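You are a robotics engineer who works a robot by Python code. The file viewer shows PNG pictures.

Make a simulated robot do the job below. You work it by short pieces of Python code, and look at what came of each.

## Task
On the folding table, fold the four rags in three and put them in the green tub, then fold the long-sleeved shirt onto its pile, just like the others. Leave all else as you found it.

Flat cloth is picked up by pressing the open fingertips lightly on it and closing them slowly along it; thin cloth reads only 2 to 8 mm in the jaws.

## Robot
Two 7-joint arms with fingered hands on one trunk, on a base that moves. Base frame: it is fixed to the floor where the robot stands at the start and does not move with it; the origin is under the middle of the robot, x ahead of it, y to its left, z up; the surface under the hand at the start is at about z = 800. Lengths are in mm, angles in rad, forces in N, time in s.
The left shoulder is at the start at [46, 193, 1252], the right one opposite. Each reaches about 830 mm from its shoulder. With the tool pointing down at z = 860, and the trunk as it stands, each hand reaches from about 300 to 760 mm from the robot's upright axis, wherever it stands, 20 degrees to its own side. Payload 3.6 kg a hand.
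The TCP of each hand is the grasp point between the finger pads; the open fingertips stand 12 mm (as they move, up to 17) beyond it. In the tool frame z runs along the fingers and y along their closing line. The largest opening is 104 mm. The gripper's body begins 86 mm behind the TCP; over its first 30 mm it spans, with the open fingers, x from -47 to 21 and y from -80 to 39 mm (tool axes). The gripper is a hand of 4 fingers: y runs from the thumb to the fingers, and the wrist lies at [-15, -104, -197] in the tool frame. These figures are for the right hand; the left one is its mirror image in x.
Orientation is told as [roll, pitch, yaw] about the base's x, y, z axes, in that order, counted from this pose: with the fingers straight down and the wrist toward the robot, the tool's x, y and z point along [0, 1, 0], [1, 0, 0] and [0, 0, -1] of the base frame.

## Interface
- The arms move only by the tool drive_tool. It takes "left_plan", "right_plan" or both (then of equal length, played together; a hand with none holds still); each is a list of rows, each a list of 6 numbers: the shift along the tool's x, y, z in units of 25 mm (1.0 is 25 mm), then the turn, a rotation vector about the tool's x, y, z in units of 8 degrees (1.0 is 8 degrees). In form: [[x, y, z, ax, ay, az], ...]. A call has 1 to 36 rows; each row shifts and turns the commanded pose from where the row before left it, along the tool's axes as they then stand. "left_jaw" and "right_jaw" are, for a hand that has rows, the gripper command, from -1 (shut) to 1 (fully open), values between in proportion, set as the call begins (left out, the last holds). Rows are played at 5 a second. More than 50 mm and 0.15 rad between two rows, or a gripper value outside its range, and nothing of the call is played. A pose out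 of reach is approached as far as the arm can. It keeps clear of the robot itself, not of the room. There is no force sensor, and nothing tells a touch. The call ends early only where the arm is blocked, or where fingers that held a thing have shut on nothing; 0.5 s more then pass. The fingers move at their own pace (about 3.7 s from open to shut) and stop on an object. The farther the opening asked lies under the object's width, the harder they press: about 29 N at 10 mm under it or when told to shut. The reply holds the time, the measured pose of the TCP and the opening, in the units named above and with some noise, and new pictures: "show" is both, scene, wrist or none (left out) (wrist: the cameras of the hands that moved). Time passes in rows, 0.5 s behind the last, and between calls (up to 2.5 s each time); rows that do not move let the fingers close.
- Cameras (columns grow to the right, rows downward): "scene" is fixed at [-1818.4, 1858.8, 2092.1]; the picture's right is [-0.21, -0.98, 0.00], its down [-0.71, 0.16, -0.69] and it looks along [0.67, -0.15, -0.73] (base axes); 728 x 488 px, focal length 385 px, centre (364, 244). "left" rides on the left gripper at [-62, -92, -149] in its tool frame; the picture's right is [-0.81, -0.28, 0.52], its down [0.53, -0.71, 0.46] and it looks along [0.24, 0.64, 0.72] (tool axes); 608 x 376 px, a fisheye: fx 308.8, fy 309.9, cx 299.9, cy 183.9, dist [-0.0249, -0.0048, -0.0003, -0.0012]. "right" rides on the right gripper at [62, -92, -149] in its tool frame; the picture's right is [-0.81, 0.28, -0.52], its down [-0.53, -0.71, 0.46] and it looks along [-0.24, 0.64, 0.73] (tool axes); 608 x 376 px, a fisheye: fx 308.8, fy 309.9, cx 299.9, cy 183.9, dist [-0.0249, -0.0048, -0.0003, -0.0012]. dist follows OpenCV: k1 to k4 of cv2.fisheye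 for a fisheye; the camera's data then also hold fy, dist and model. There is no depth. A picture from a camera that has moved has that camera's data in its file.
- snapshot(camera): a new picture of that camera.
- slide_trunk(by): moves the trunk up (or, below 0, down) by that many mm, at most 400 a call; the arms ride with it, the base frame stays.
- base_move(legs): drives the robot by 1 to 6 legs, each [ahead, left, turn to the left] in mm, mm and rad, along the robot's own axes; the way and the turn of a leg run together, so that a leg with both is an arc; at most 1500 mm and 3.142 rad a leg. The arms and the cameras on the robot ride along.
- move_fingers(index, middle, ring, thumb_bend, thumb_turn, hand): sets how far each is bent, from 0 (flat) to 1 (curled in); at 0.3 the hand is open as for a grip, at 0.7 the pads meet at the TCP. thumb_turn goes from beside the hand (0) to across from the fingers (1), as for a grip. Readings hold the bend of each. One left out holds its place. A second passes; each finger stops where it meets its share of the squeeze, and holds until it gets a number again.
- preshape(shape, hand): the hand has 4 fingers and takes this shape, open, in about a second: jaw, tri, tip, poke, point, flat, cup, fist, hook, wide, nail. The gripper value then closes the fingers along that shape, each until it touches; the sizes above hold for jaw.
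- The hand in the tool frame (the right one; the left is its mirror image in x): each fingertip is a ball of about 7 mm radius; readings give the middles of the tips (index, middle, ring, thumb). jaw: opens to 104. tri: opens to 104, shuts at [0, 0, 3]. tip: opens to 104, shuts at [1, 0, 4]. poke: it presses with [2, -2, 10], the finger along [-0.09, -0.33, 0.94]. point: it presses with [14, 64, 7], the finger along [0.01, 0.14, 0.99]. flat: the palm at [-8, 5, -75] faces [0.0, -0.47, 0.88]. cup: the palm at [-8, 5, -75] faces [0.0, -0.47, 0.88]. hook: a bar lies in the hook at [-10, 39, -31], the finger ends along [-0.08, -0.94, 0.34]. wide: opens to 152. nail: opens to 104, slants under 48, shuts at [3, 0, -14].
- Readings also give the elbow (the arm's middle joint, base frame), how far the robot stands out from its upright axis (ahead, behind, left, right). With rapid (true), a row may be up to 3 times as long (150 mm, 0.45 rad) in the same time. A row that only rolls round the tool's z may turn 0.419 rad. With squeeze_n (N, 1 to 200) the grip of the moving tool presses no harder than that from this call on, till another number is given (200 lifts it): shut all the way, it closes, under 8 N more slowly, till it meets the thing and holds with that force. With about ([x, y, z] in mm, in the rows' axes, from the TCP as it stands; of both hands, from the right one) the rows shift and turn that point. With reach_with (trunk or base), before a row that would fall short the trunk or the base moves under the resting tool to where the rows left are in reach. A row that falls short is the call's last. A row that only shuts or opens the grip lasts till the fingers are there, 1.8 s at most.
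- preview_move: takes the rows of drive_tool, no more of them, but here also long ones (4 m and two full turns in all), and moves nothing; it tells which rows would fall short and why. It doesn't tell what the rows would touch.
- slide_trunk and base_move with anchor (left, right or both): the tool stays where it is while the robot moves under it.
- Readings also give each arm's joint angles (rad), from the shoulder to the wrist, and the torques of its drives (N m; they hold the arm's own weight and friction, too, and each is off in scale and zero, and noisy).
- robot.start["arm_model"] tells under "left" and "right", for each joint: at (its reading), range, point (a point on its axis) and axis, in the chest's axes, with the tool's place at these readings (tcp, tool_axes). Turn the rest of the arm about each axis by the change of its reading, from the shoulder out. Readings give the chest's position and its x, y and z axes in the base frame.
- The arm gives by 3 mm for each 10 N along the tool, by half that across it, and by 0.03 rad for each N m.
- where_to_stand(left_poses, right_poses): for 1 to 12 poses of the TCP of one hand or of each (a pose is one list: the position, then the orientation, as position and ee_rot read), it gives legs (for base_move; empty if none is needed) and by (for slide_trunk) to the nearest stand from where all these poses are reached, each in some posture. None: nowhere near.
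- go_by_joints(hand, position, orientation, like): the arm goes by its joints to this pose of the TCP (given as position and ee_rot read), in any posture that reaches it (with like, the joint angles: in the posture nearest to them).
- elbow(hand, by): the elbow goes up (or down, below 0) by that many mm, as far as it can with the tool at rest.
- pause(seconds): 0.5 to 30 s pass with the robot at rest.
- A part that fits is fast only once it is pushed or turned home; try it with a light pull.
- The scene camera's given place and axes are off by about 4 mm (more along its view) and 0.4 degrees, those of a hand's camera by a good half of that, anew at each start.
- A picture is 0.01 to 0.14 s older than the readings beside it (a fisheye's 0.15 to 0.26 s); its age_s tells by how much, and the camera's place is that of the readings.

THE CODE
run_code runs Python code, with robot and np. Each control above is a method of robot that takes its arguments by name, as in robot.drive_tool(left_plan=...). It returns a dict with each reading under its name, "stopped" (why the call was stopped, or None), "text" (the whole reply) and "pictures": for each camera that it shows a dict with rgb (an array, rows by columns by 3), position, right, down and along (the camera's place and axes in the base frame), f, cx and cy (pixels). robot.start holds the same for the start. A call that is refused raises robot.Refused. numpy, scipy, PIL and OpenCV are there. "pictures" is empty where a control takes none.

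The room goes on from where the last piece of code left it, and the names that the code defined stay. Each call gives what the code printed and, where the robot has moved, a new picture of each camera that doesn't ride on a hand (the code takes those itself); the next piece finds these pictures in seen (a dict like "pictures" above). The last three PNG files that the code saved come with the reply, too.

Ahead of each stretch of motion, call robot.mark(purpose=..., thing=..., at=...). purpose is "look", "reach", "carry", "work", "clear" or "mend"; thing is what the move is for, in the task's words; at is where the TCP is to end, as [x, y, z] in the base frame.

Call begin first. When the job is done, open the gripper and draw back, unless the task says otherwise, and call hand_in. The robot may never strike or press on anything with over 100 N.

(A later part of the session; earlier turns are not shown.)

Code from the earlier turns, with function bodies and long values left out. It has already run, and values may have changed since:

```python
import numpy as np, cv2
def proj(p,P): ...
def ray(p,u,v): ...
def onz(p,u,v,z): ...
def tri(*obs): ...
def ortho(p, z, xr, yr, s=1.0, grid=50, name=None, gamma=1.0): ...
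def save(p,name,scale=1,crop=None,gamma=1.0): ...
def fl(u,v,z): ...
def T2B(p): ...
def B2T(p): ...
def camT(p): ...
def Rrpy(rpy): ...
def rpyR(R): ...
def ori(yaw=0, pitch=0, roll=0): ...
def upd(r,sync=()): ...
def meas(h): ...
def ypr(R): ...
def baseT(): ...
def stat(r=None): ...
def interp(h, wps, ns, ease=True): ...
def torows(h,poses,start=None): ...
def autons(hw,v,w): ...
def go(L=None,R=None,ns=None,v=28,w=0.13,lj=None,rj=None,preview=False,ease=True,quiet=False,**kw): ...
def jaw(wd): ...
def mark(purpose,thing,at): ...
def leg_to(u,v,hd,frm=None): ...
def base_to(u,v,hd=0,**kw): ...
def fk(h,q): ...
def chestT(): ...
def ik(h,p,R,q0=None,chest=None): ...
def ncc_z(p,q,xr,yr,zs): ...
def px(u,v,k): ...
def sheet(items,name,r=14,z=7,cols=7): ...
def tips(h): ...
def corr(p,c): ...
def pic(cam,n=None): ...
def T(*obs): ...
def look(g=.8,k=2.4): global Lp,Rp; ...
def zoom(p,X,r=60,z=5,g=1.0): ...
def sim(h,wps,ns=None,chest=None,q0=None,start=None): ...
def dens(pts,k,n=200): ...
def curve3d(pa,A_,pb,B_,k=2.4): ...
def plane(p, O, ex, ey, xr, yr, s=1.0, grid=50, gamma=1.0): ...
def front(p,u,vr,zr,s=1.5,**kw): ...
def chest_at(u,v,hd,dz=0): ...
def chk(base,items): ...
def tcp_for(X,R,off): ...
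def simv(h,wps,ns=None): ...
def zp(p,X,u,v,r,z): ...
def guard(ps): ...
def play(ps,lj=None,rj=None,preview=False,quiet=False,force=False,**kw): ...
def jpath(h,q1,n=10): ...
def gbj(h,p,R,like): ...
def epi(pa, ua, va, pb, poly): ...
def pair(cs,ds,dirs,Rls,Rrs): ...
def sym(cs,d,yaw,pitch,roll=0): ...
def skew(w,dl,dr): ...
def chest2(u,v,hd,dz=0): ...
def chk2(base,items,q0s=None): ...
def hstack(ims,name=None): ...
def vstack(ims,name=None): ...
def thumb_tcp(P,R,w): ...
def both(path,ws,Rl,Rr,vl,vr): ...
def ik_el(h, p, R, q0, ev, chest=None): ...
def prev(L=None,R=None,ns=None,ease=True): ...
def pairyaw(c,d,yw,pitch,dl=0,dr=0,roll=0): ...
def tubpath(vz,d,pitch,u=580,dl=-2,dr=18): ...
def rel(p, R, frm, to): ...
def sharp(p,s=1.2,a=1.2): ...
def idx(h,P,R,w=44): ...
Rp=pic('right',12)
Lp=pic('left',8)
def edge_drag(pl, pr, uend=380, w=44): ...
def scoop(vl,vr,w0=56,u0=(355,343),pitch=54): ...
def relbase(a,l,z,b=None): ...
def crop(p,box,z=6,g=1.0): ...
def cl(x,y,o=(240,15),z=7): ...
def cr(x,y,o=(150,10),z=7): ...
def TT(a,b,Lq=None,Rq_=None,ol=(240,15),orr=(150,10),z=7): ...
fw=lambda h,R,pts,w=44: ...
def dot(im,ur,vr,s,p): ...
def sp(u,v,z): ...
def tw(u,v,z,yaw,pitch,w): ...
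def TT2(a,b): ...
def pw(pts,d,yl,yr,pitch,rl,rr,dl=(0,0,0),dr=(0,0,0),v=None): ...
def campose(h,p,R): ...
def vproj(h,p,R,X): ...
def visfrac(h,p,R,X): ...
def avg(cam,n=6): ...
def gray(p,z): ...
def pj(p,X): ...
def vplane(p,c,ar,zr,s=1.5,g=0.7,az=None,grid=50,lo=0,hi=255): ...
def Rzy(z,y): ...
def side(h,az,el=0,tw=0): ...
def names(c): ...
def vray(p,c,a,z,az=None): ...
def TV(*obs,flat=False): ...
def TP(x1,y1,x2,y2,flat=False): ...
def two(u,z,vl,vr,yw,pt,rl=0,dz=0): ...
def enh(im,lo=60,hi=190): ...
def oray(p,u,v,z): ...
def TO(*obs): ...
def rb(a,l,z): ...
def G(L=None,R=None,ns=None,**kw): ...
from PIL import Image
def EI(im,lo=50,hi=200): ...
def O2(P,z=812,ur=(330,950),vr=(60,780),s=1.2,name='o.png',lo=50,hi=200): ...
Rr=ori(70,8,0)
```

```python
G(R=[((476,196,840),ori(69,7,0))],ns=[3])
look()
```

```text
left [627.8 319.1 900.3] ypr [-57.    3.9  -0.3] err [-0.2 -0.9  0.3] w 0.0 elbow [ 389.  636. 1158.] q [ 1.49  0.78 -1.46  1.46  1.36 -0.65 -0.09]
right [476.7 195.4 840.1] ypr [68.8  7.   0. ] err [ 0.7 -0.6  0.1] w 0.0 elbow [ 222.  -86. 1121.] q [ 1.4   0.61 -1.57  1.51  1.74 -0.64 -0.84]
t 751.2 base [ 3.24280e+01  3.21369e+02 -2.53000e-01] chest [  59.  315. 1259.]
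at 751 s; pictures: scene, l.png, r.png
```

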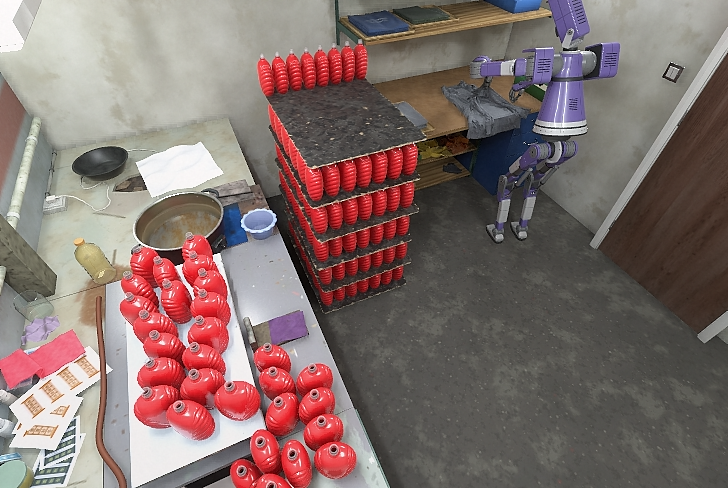

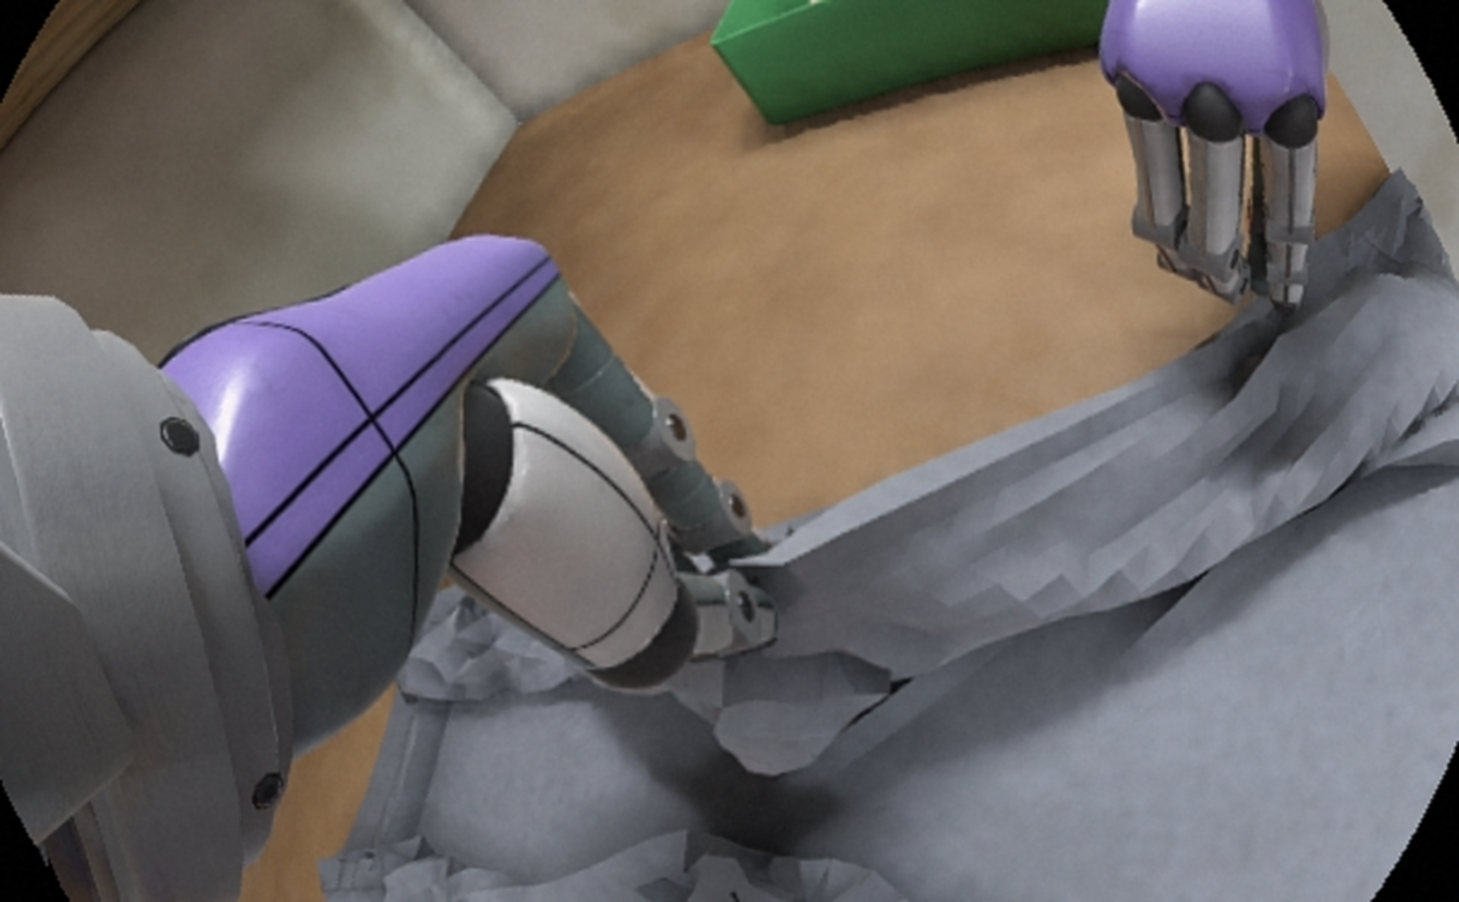

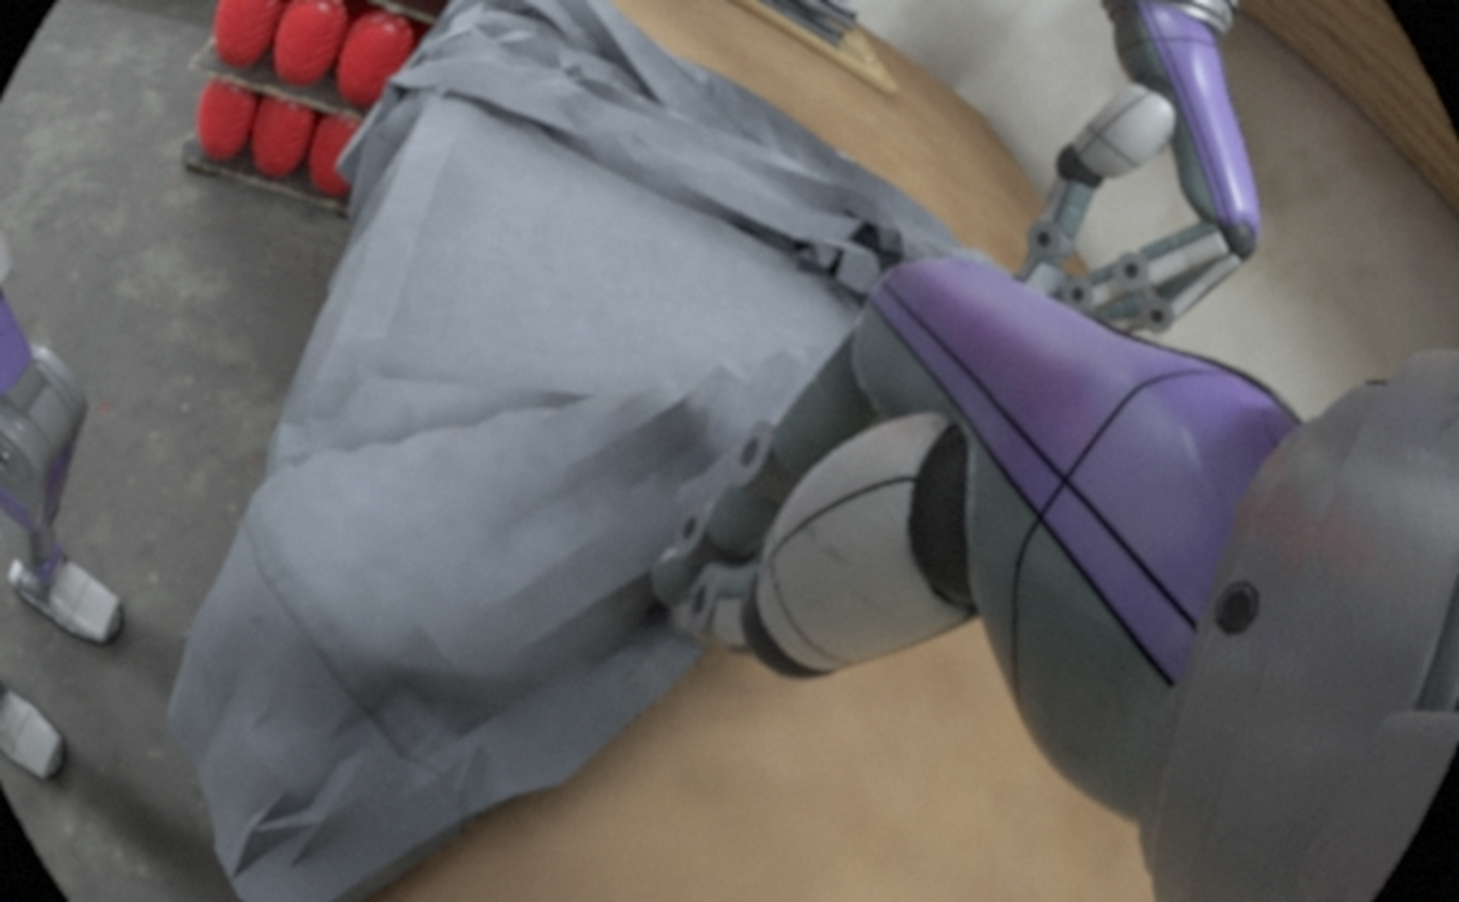

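```python
PT7=(Lp,Rp)
Rw=[((420,170,880),ori(50,18,0)),((362,143,850),ori(28,35,0))]
s=sim('right',Rw+[((362,143,800),ori(28,35,0))],[4,5,3])
s=sim('right',Rw+[((362,143,800),ori(28,35,0)),((360,200,870),ori(28,30,0)),((360,350,860),ori(20,25,0)),((360,370,825),ori(20,25,0))],[4,5,3,4,5,3])
print(prev(R=Rw+[((362,143,800),ori(28,35,0)),((360,200,870),ori(28,30,0)),((360,350,860),ori(20,25,0)),((360,370,825),ori(20,25,0))],ns=[4,5,3,4,5,3]))
```

```text
right maxerr 0.0 q [ 0.13  0.79 -0.65  1.9   0.33  0.02  0.14] elbow [ -46.  -74. 1021.] v range -148.0 -74.0 zmin 1021.0 wrist [240.  61. 885.]
right maxerr 0.0 q [-0.05  0.   -0.75  1.98 -0.4  -0.61  0.16] elbow [-61. 166. 955.] v range -148.0 166.0 zmin 951.0 wrist [243. 312. 934.]
every row is in reach
right fingertips at the last pose, as now bent (base frame): [[282.0, 442.0, 823.0], [290.0, 425.0, 822.0], [298.0, 410.0, 826.0], [279.0, 431.0, 821.0]]
at 753 s; pictures: scene
```

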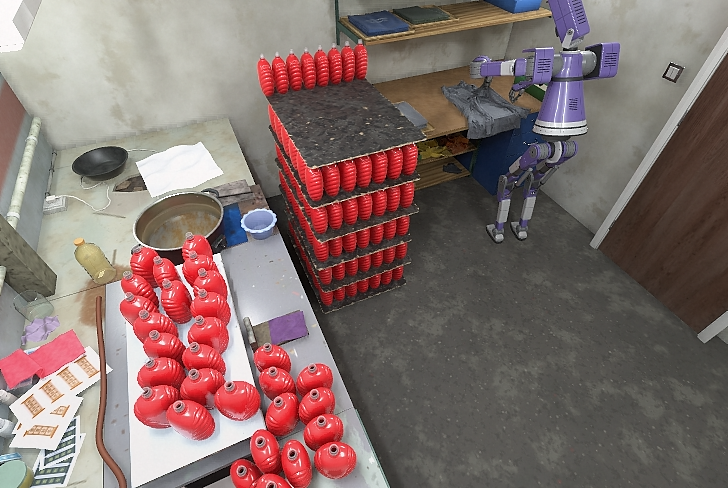

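```python
mark('mend','long-sleeved shirt (right cuff)',(362,143,802))
G(R=[((440,180,875),ori(56,14,0)),((362,140,858),ori(30,35,0))],ns=[3,6],rj=jaw(60))
look()
O2((Lp,Rp),808,(280,520),(40,300),3.2,lo=30,hi=180)
print(tips('right'))
```

```text
left [627.7 319.  900.3] ypr [-57.    3.9  -0.3] err [-0.3 -1.   0.3] w 0.0 elbow [ 389.  636. 1158.] q [ 1.49  0.78 -1.45  1.46  1.36 -0.65 -0.09]
right [362.5 139.2 858.6] ypr [30. 35.  0.] err [ 0.5 -0.8  0.6] w 59.4 elbow [ -45. -103. 1049.] q [ 0.14  0.92 -0.61  2.1   0.3  -0.09  0.28]
t 755.9 base [ 3.24280e+01  3.21369e+02 -2.53000e-01] chest [  59.  315. 1259.]
[[387.13405116 161.24237263 876.0175476 ]
 [395.87033898 145.61701509 876.20590134]
 [401.88041621 131.07264718 879.51503019]
 [337.59816082 124.18503916 834.2116915 ]]
at 756 s; pictures: scene, l.png, r.png, o.png
```

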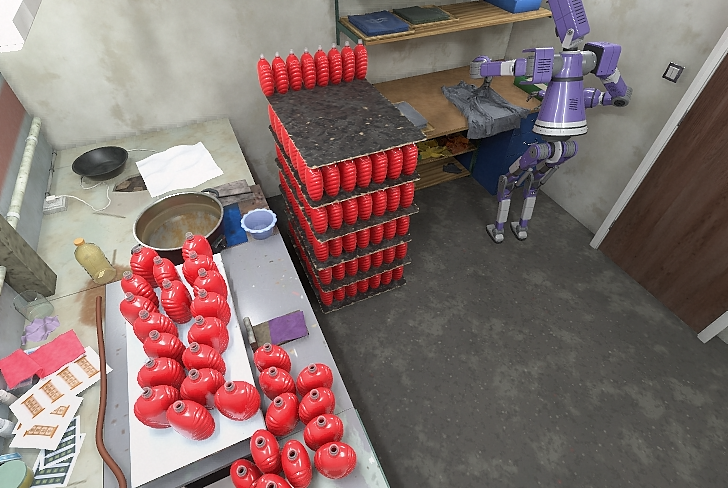

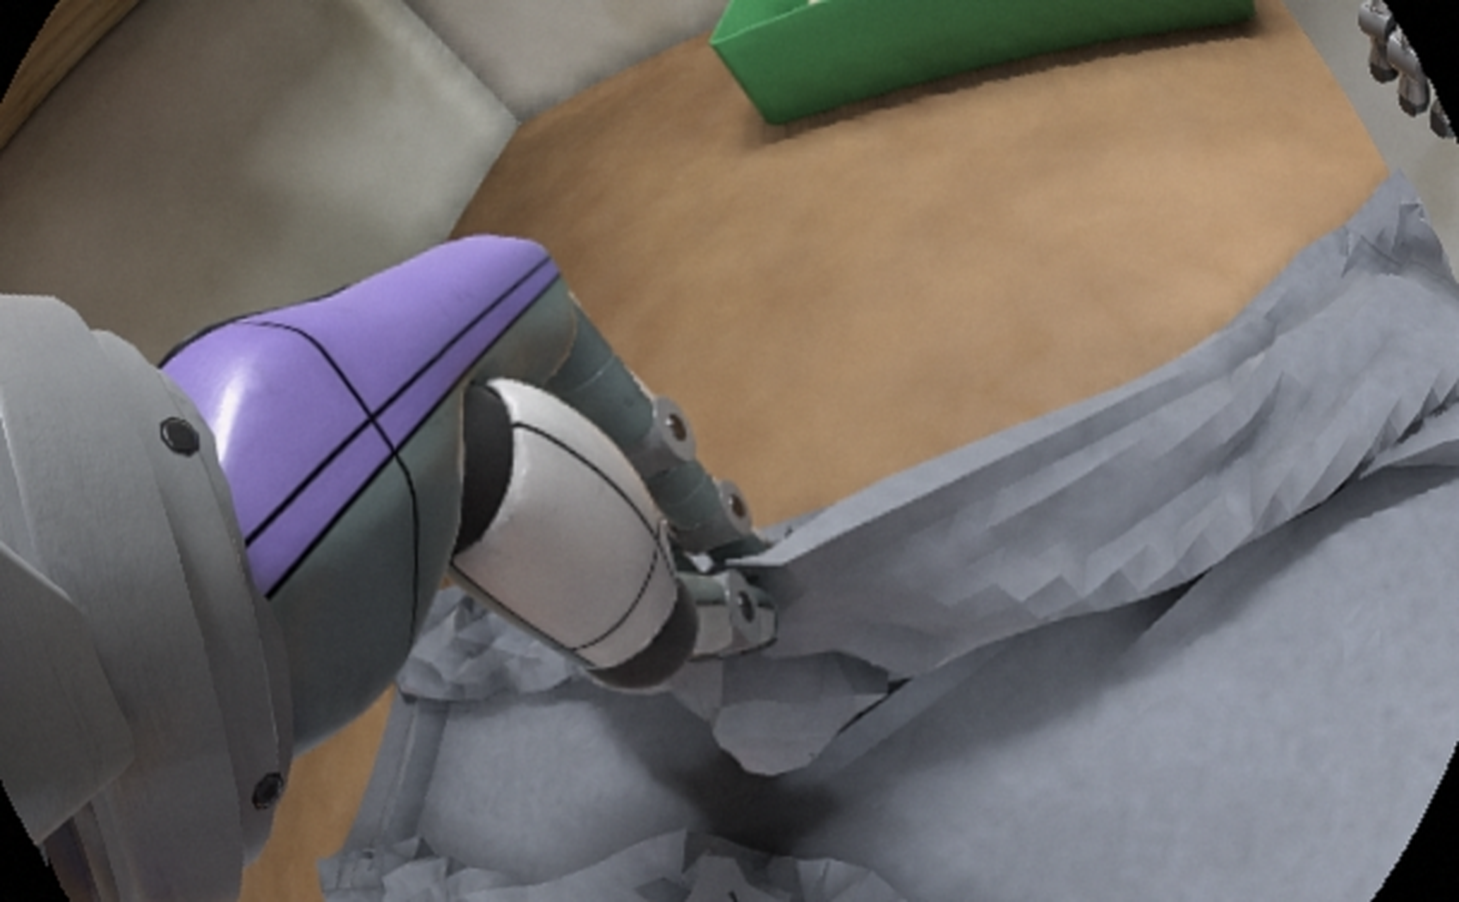

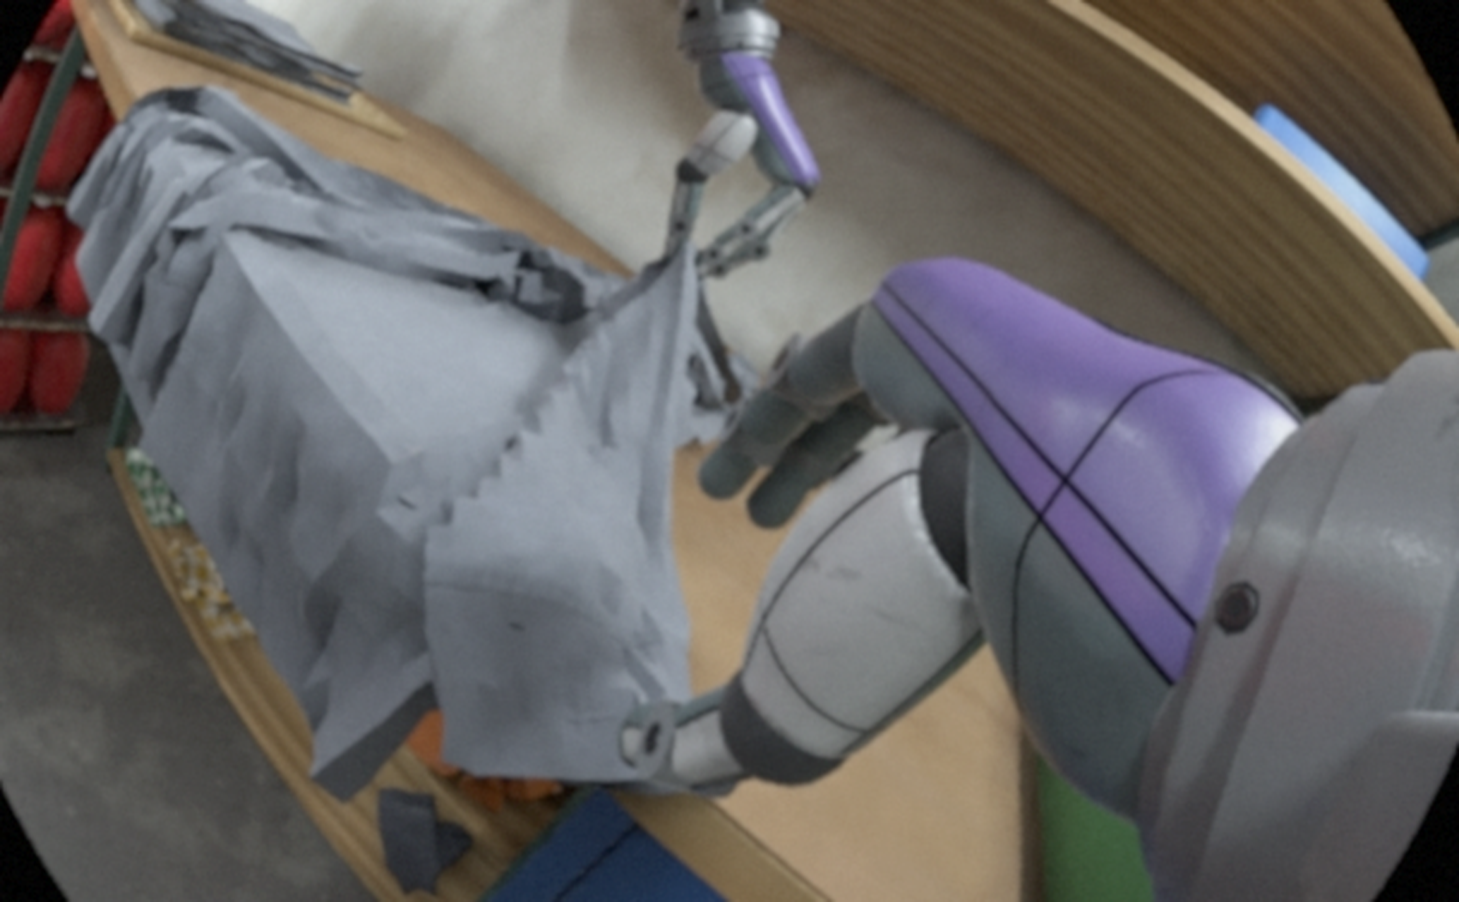

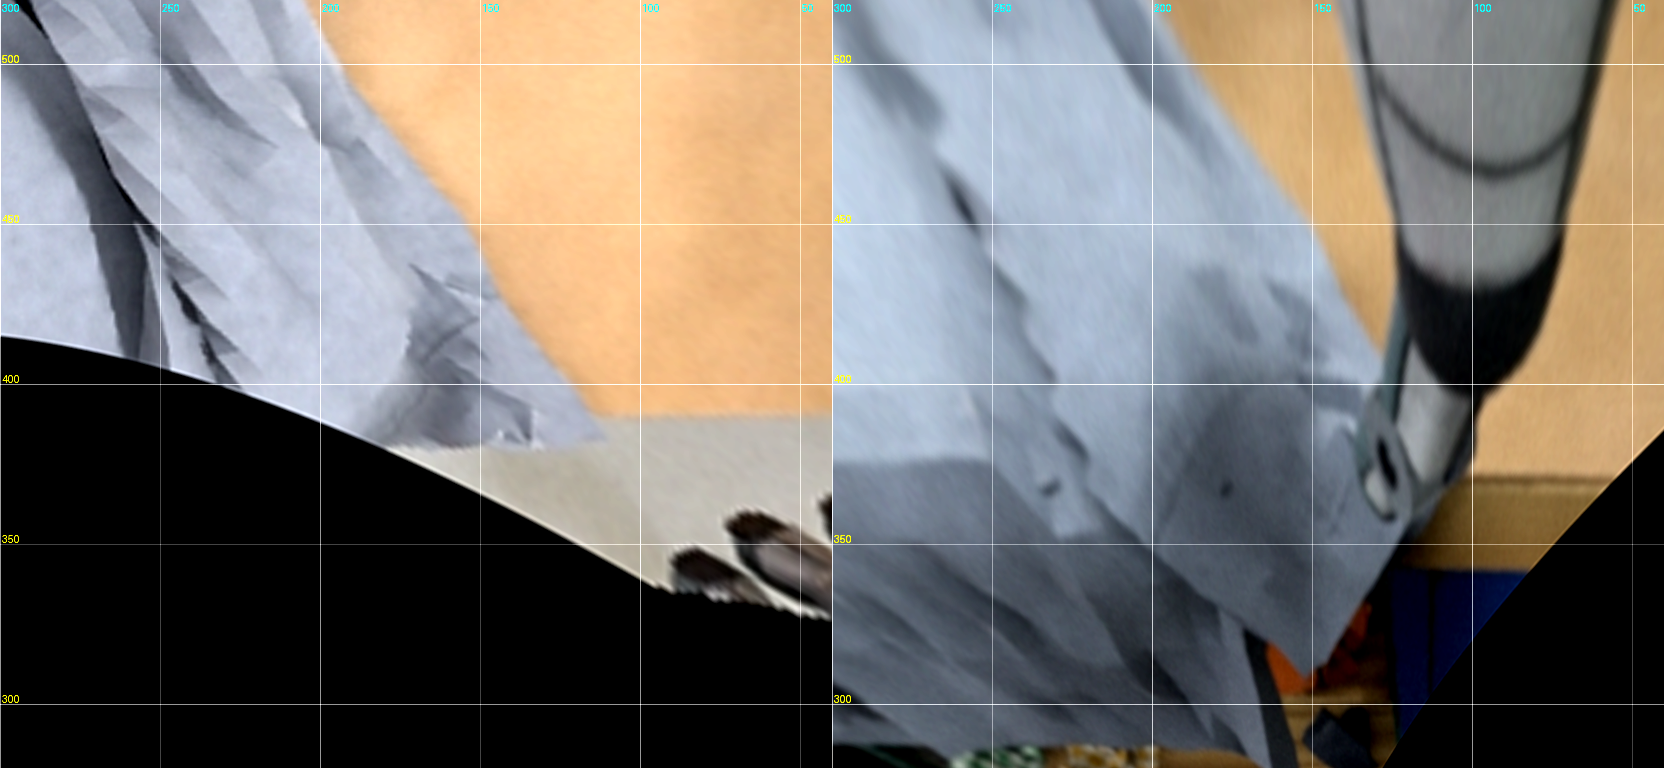

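```python
print(T((Rp,445,768,2.4),(PT7[1],168,712,2.4)))
print(T((Rp,517,626,2.4),(PT7[1],260,716,2.4)))
print(T((Rp,428,585,2.4),(PT7[1],247,525,2.4)))
hstack([Image.fromarray(np.asarray(vplane(Rp,(372,160),(-120,120),(660,860),3.5,0.8,az=0))), EI(crop(Rp,(140,200,340,360),4.4))],'v.png')
```

```text
(array([348.6, 163. , 762.6]), [0.9, 0.9])
(array([375.2, 169.2, 801.6]), [10.2, 10.2])
(array([365.1, 208.7, 795. ]), [0.6, 0.6])
Traceback (most recent call last):
  File "code311", line 4, in <module>
    hstack([Image.fromarray(np.asarray(vplane(Rp,(372,160),(-120,120),(660,860),3.5,0.8,az=0))), EI(crop(Rp,(140,200,340,360),4.4))],'v.png')
                                                                                                    ~~~~^^^^^^^^^^^^^^^^^^^^^^^^^^
  File "code155", line 9, in crop
    im=Image.fromarray(np.clip(255*(p['rgb']/255.)**g,0,255).astype(np.uint8)).crop(box); return im.resize((im.width*z,im.height*z),Image.BICUBIC)
                                                                                                 ~~~~~~~~~^^^^^^^^^^^^^^^^^^^^^^^^^^^^^^^^^^^^^^^^
TypeError: 'float' object cannot be interpreted as an integer
at 756 s; pictures: none, as the robot has not moved
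```

```python
Rr=ori(30,50,0)
Rw=[((358,131,825),ori(30,46,0)),((364,134,797),Rr),((384,146,796),Rr)]
s=sim('right',Rw,[3,3,3])
G(R=Rw,ns=[3,3,3])
look(); print(tips('right'))
```

```text
right maxerr 0.0 q [ 0.22  0.71 -0.72  1.63  0.2   0.46  0.25] elbow [ -25.  -58. 1002.] v range -97.0 -58.0 zmin 1002.0 wrist [250.  51. 840.]
left [627.9 318.9 900.1] ypr [-57.    3.9  -0.3] err [-0.1 -1.1  0.1] w 0.0 elbow [ 389.  636. 1158.] q [ 1.49  0.78 -1.46  1.46  1.36 -0.65 -0.09]
right [385.6 146.  796. ] ypr [30.2 50.2 -0.2] err [ 1.6  0.  -0. ] w 59.4 elbow [ -23.  -58. 1002.] q [ 0.22  0.71 -0.72  1.62  0.2   0.46  0.25]
t 758.1 base [ 3.24280e+01  3.21369e+02 -2.53000e-01] chest [  59.  315. 1259.]
[[405.34673266 165.24513458 821.27287933]
 [414.05873611 149.60580573 821.422509  ]
 [419.3889015  134.67214052 824.10299034]
 [367.22335405 134.61892352 764.85104668]]
at 758 s; pictures: scene, l.png, r.png
```

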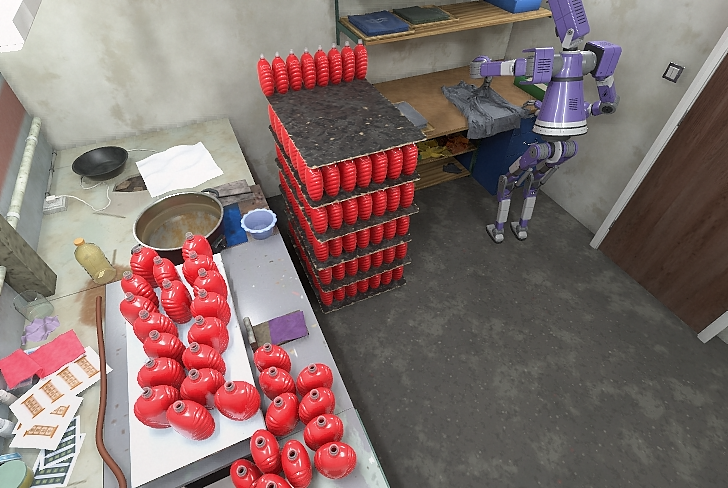

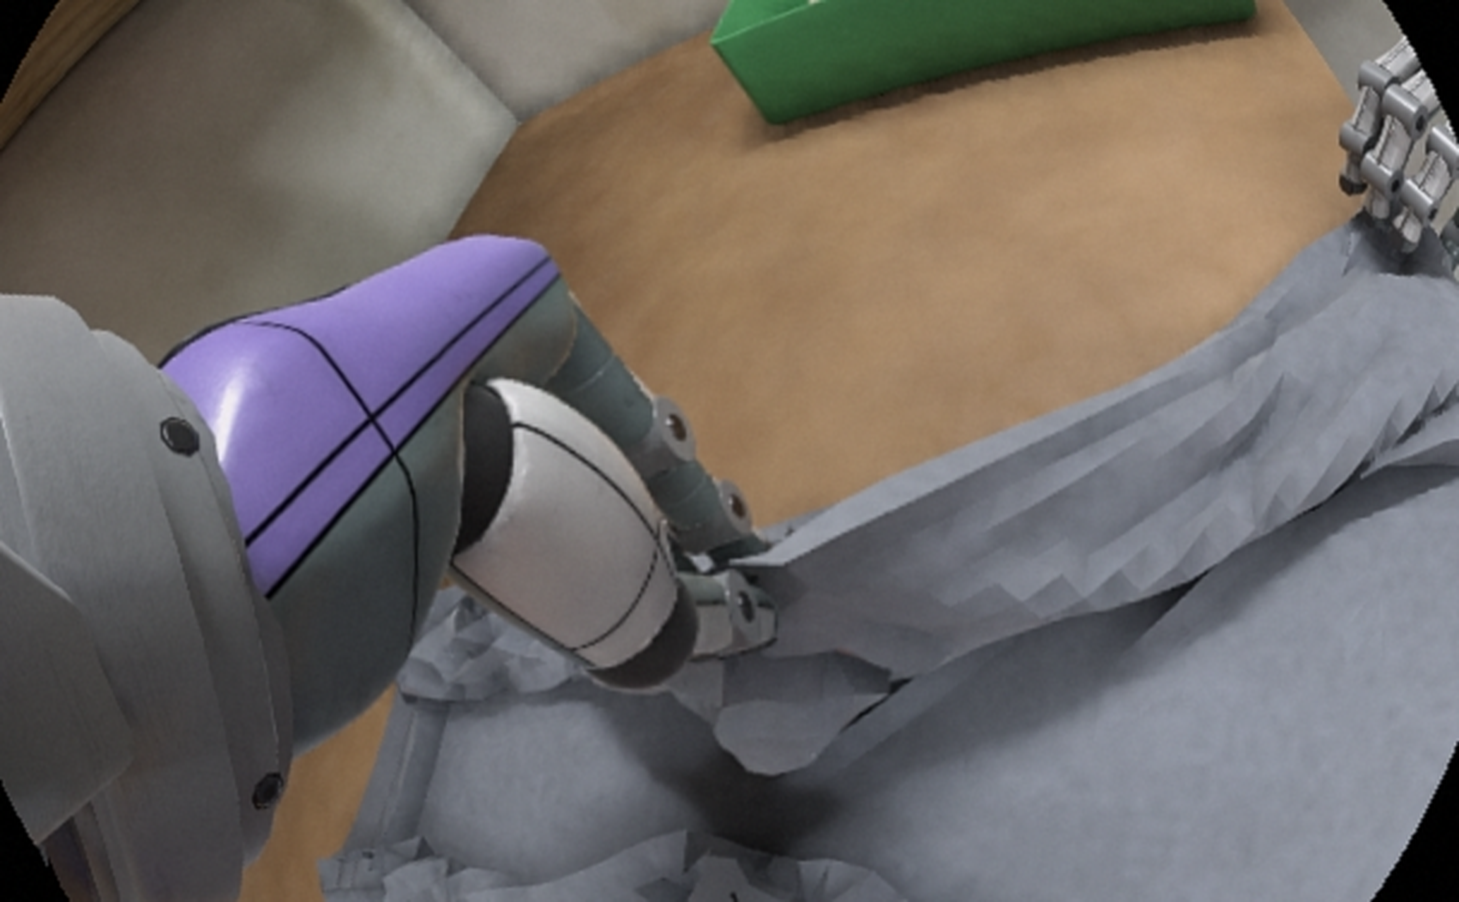

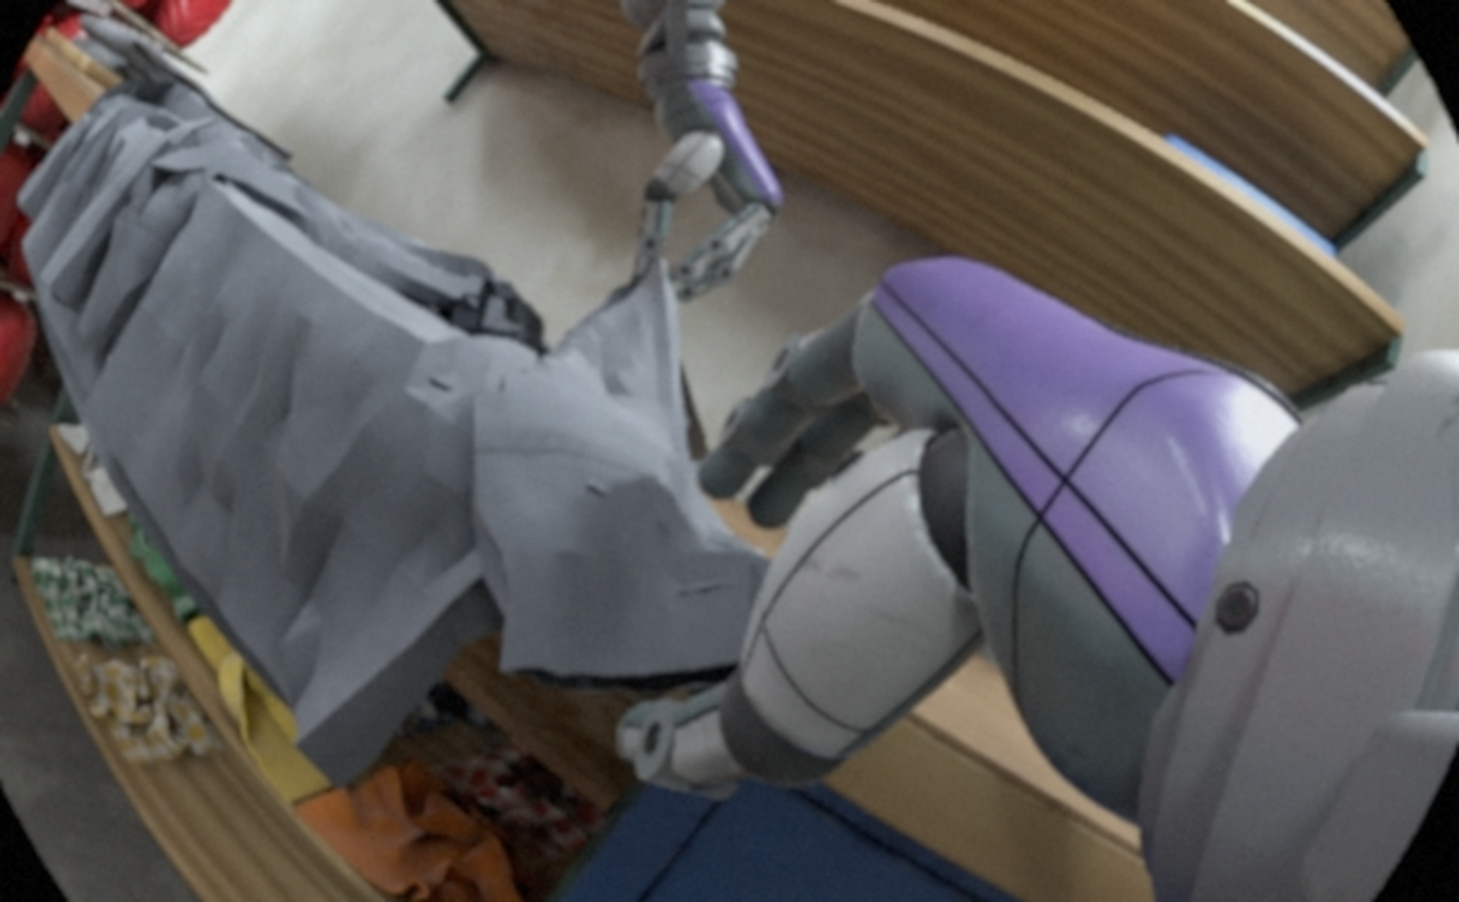

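```python
G(R=[((387,156,798),Rr),((384,156,803),Rr),((380,154,808),Rr),((377,153,813),Rr),((376,152,816),Rr),((376,152,817),Rr)],ns=[2,2,2,2,2,2],rj=-1,squeeze_n=20,ease=False)
look(); print(tips('right'))
```

```text
left [627.8 318.9 900.2] ypr [-57.    3.9  -0.3] err [-0.2 -1.1  0.2] w 0.0 elbow [ 389.  636. 1158.] q [ 1.49  0.78 -1.46  1.46  1.36 -0.65 -0.09]
right [377.  151.8 816.3] ypr [30.2 50.1 -0.2] err [ 1.  -0.2 -0.7] w 0.0 elbow [ -37.  -62. 1009.] q [ 0.17  0.74 -0.68  1.73  0.22  0.4   0.22]
t 761.0 base [ 3.24280e+01  3.21369e+02 -2.53000e-01] chest [  59.  315. 1259.]
[[377.41353517 159.23491052 815.50755633]
 [386.12773313 144.62836977 812.87474014]
 [390.46488138 128.20281494 815.998887  ]
 [374.01976001 149.73701125 805.39952984]]
at 761 s; pictures: scene, l.png, r.png
```

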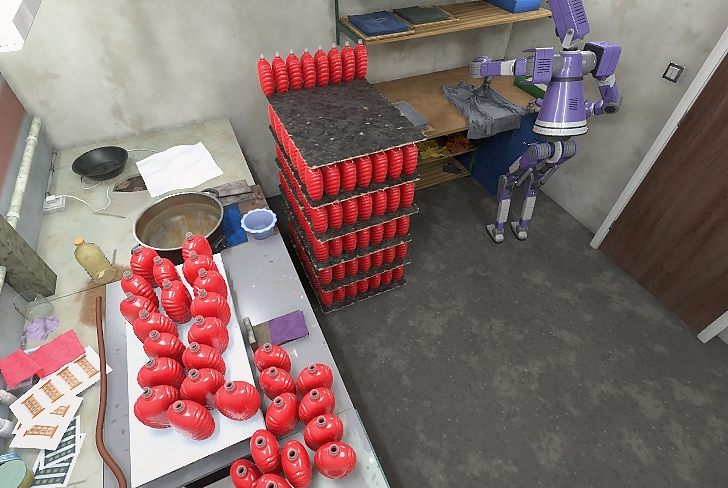

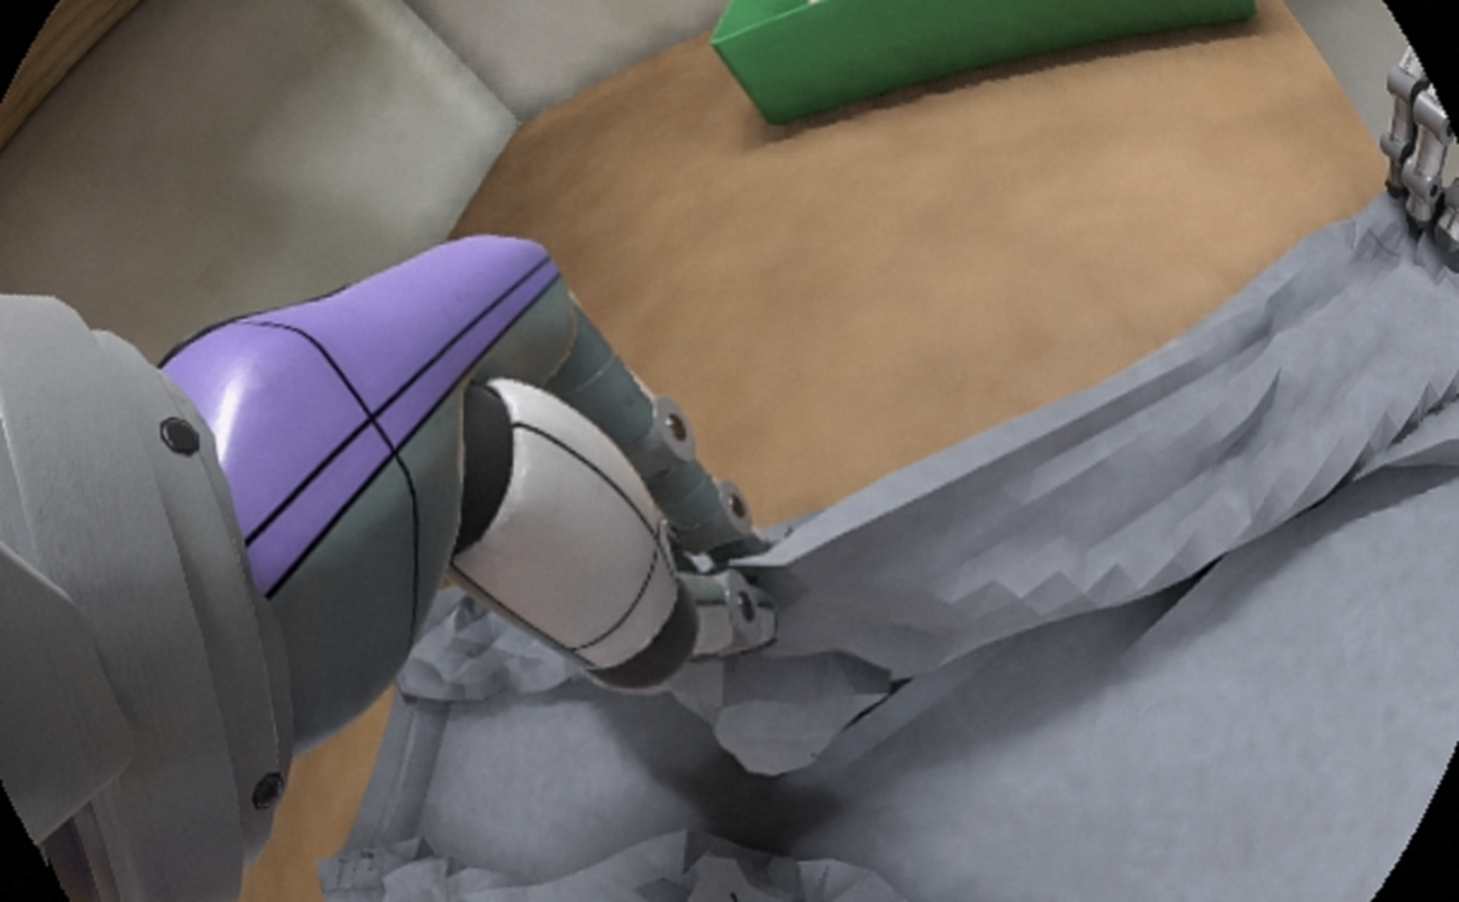

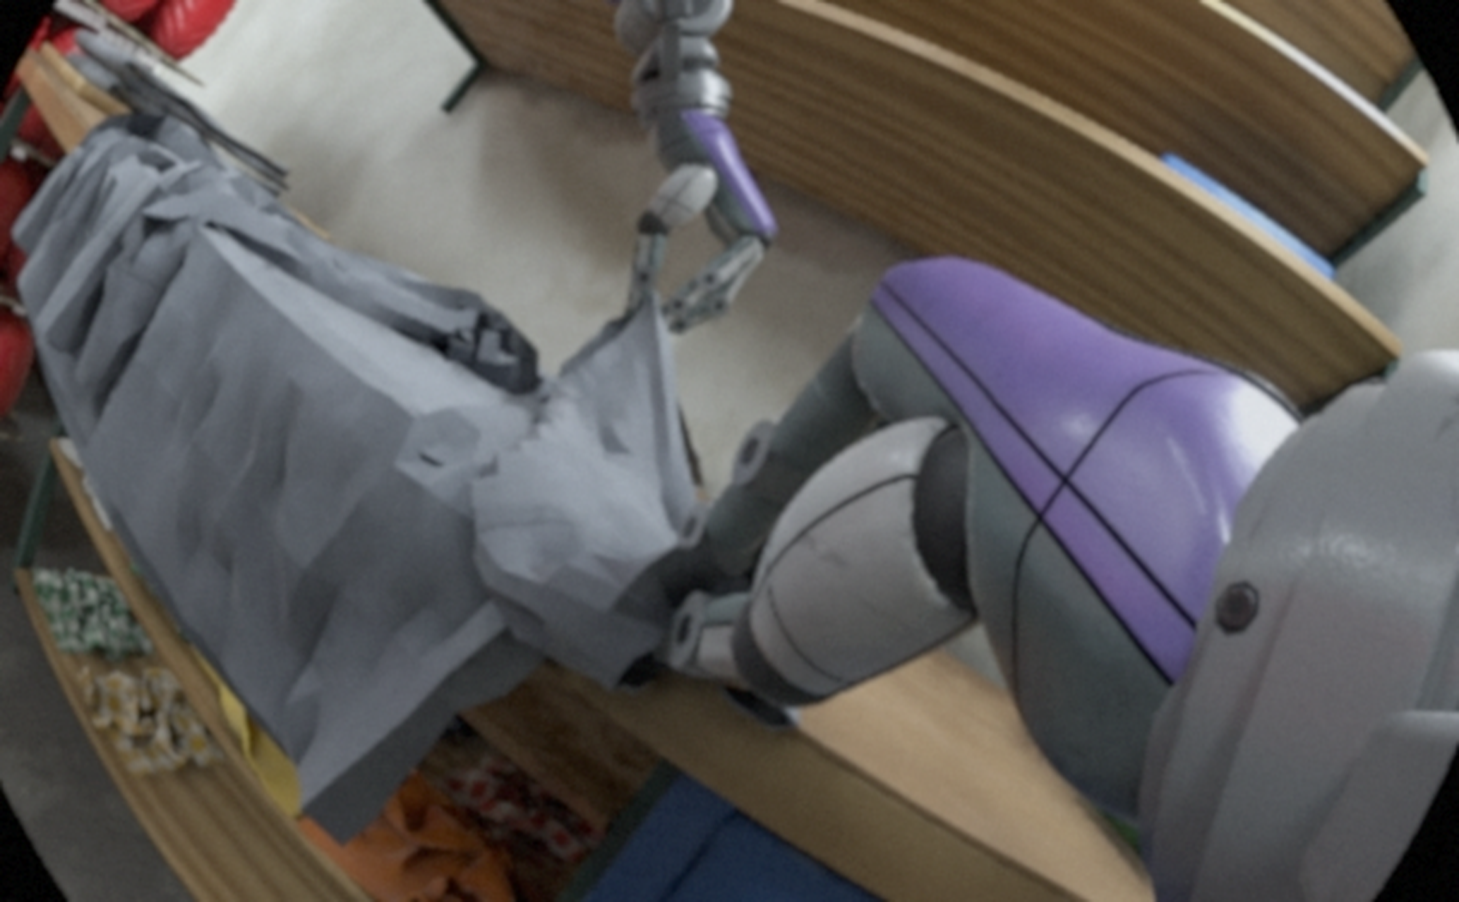

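```python
hstack([EI(crop(Rp,(200,190,360,320),6),20,170), EI(crop(Lp,(520,40,608,150),7),20,190)],'v.png')
```

```text
at 761 s; pictures: v.png
```

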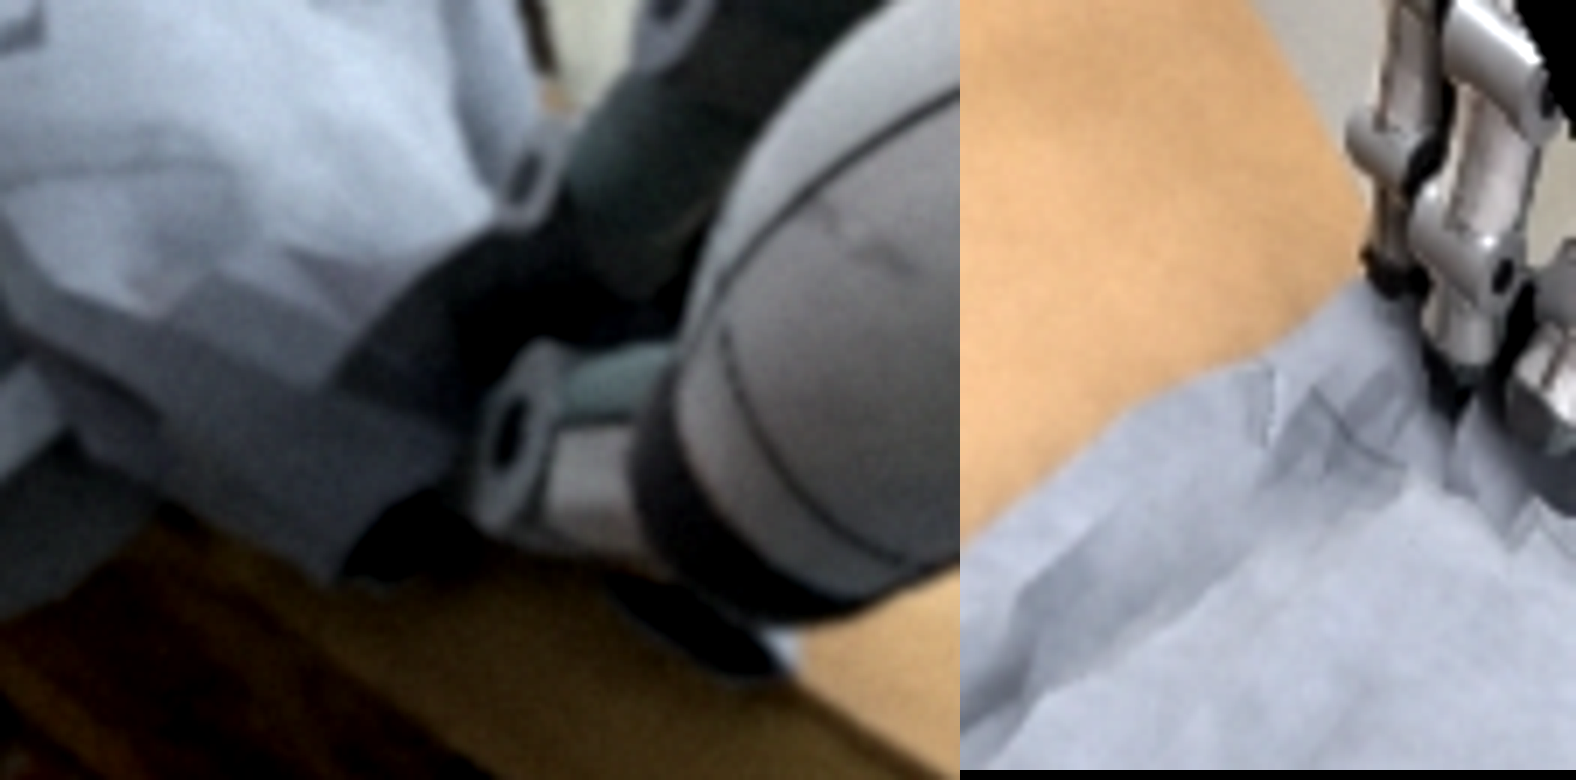

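```python
mark('work','long-sleeved shirt (fold right sleeve in)',(335,355,825))
G(R=[((368,170,850),ori(30,42,0))],ns=[4])
look()
```

```text
left [627.8 319.  900.1] ypr [-57.    3.9  -0.3] err [-0.2 -1.   0.1] w 0.0 elbow [ 389.  636. 1157.] q [ 1.49  0.78 -1.46  1.46  1.36 -0.65 -0.09]
right [368.3 169.5 850. ] ypr [30.  42.3  0.1] err [ 0.3 -0.5 -0. ] w 0.0 elbow [ -50.  -72. 1020.] q [ 0.11  0.78 -0.62  2.    0.24  0.06  0.22]
t 762.4 base [ 3.24280e+01  3.21369e+02 -2.53000e-01] chest [  59.  315. 1259.]
at 762 s; pictures: scene, l.png, r.png
```

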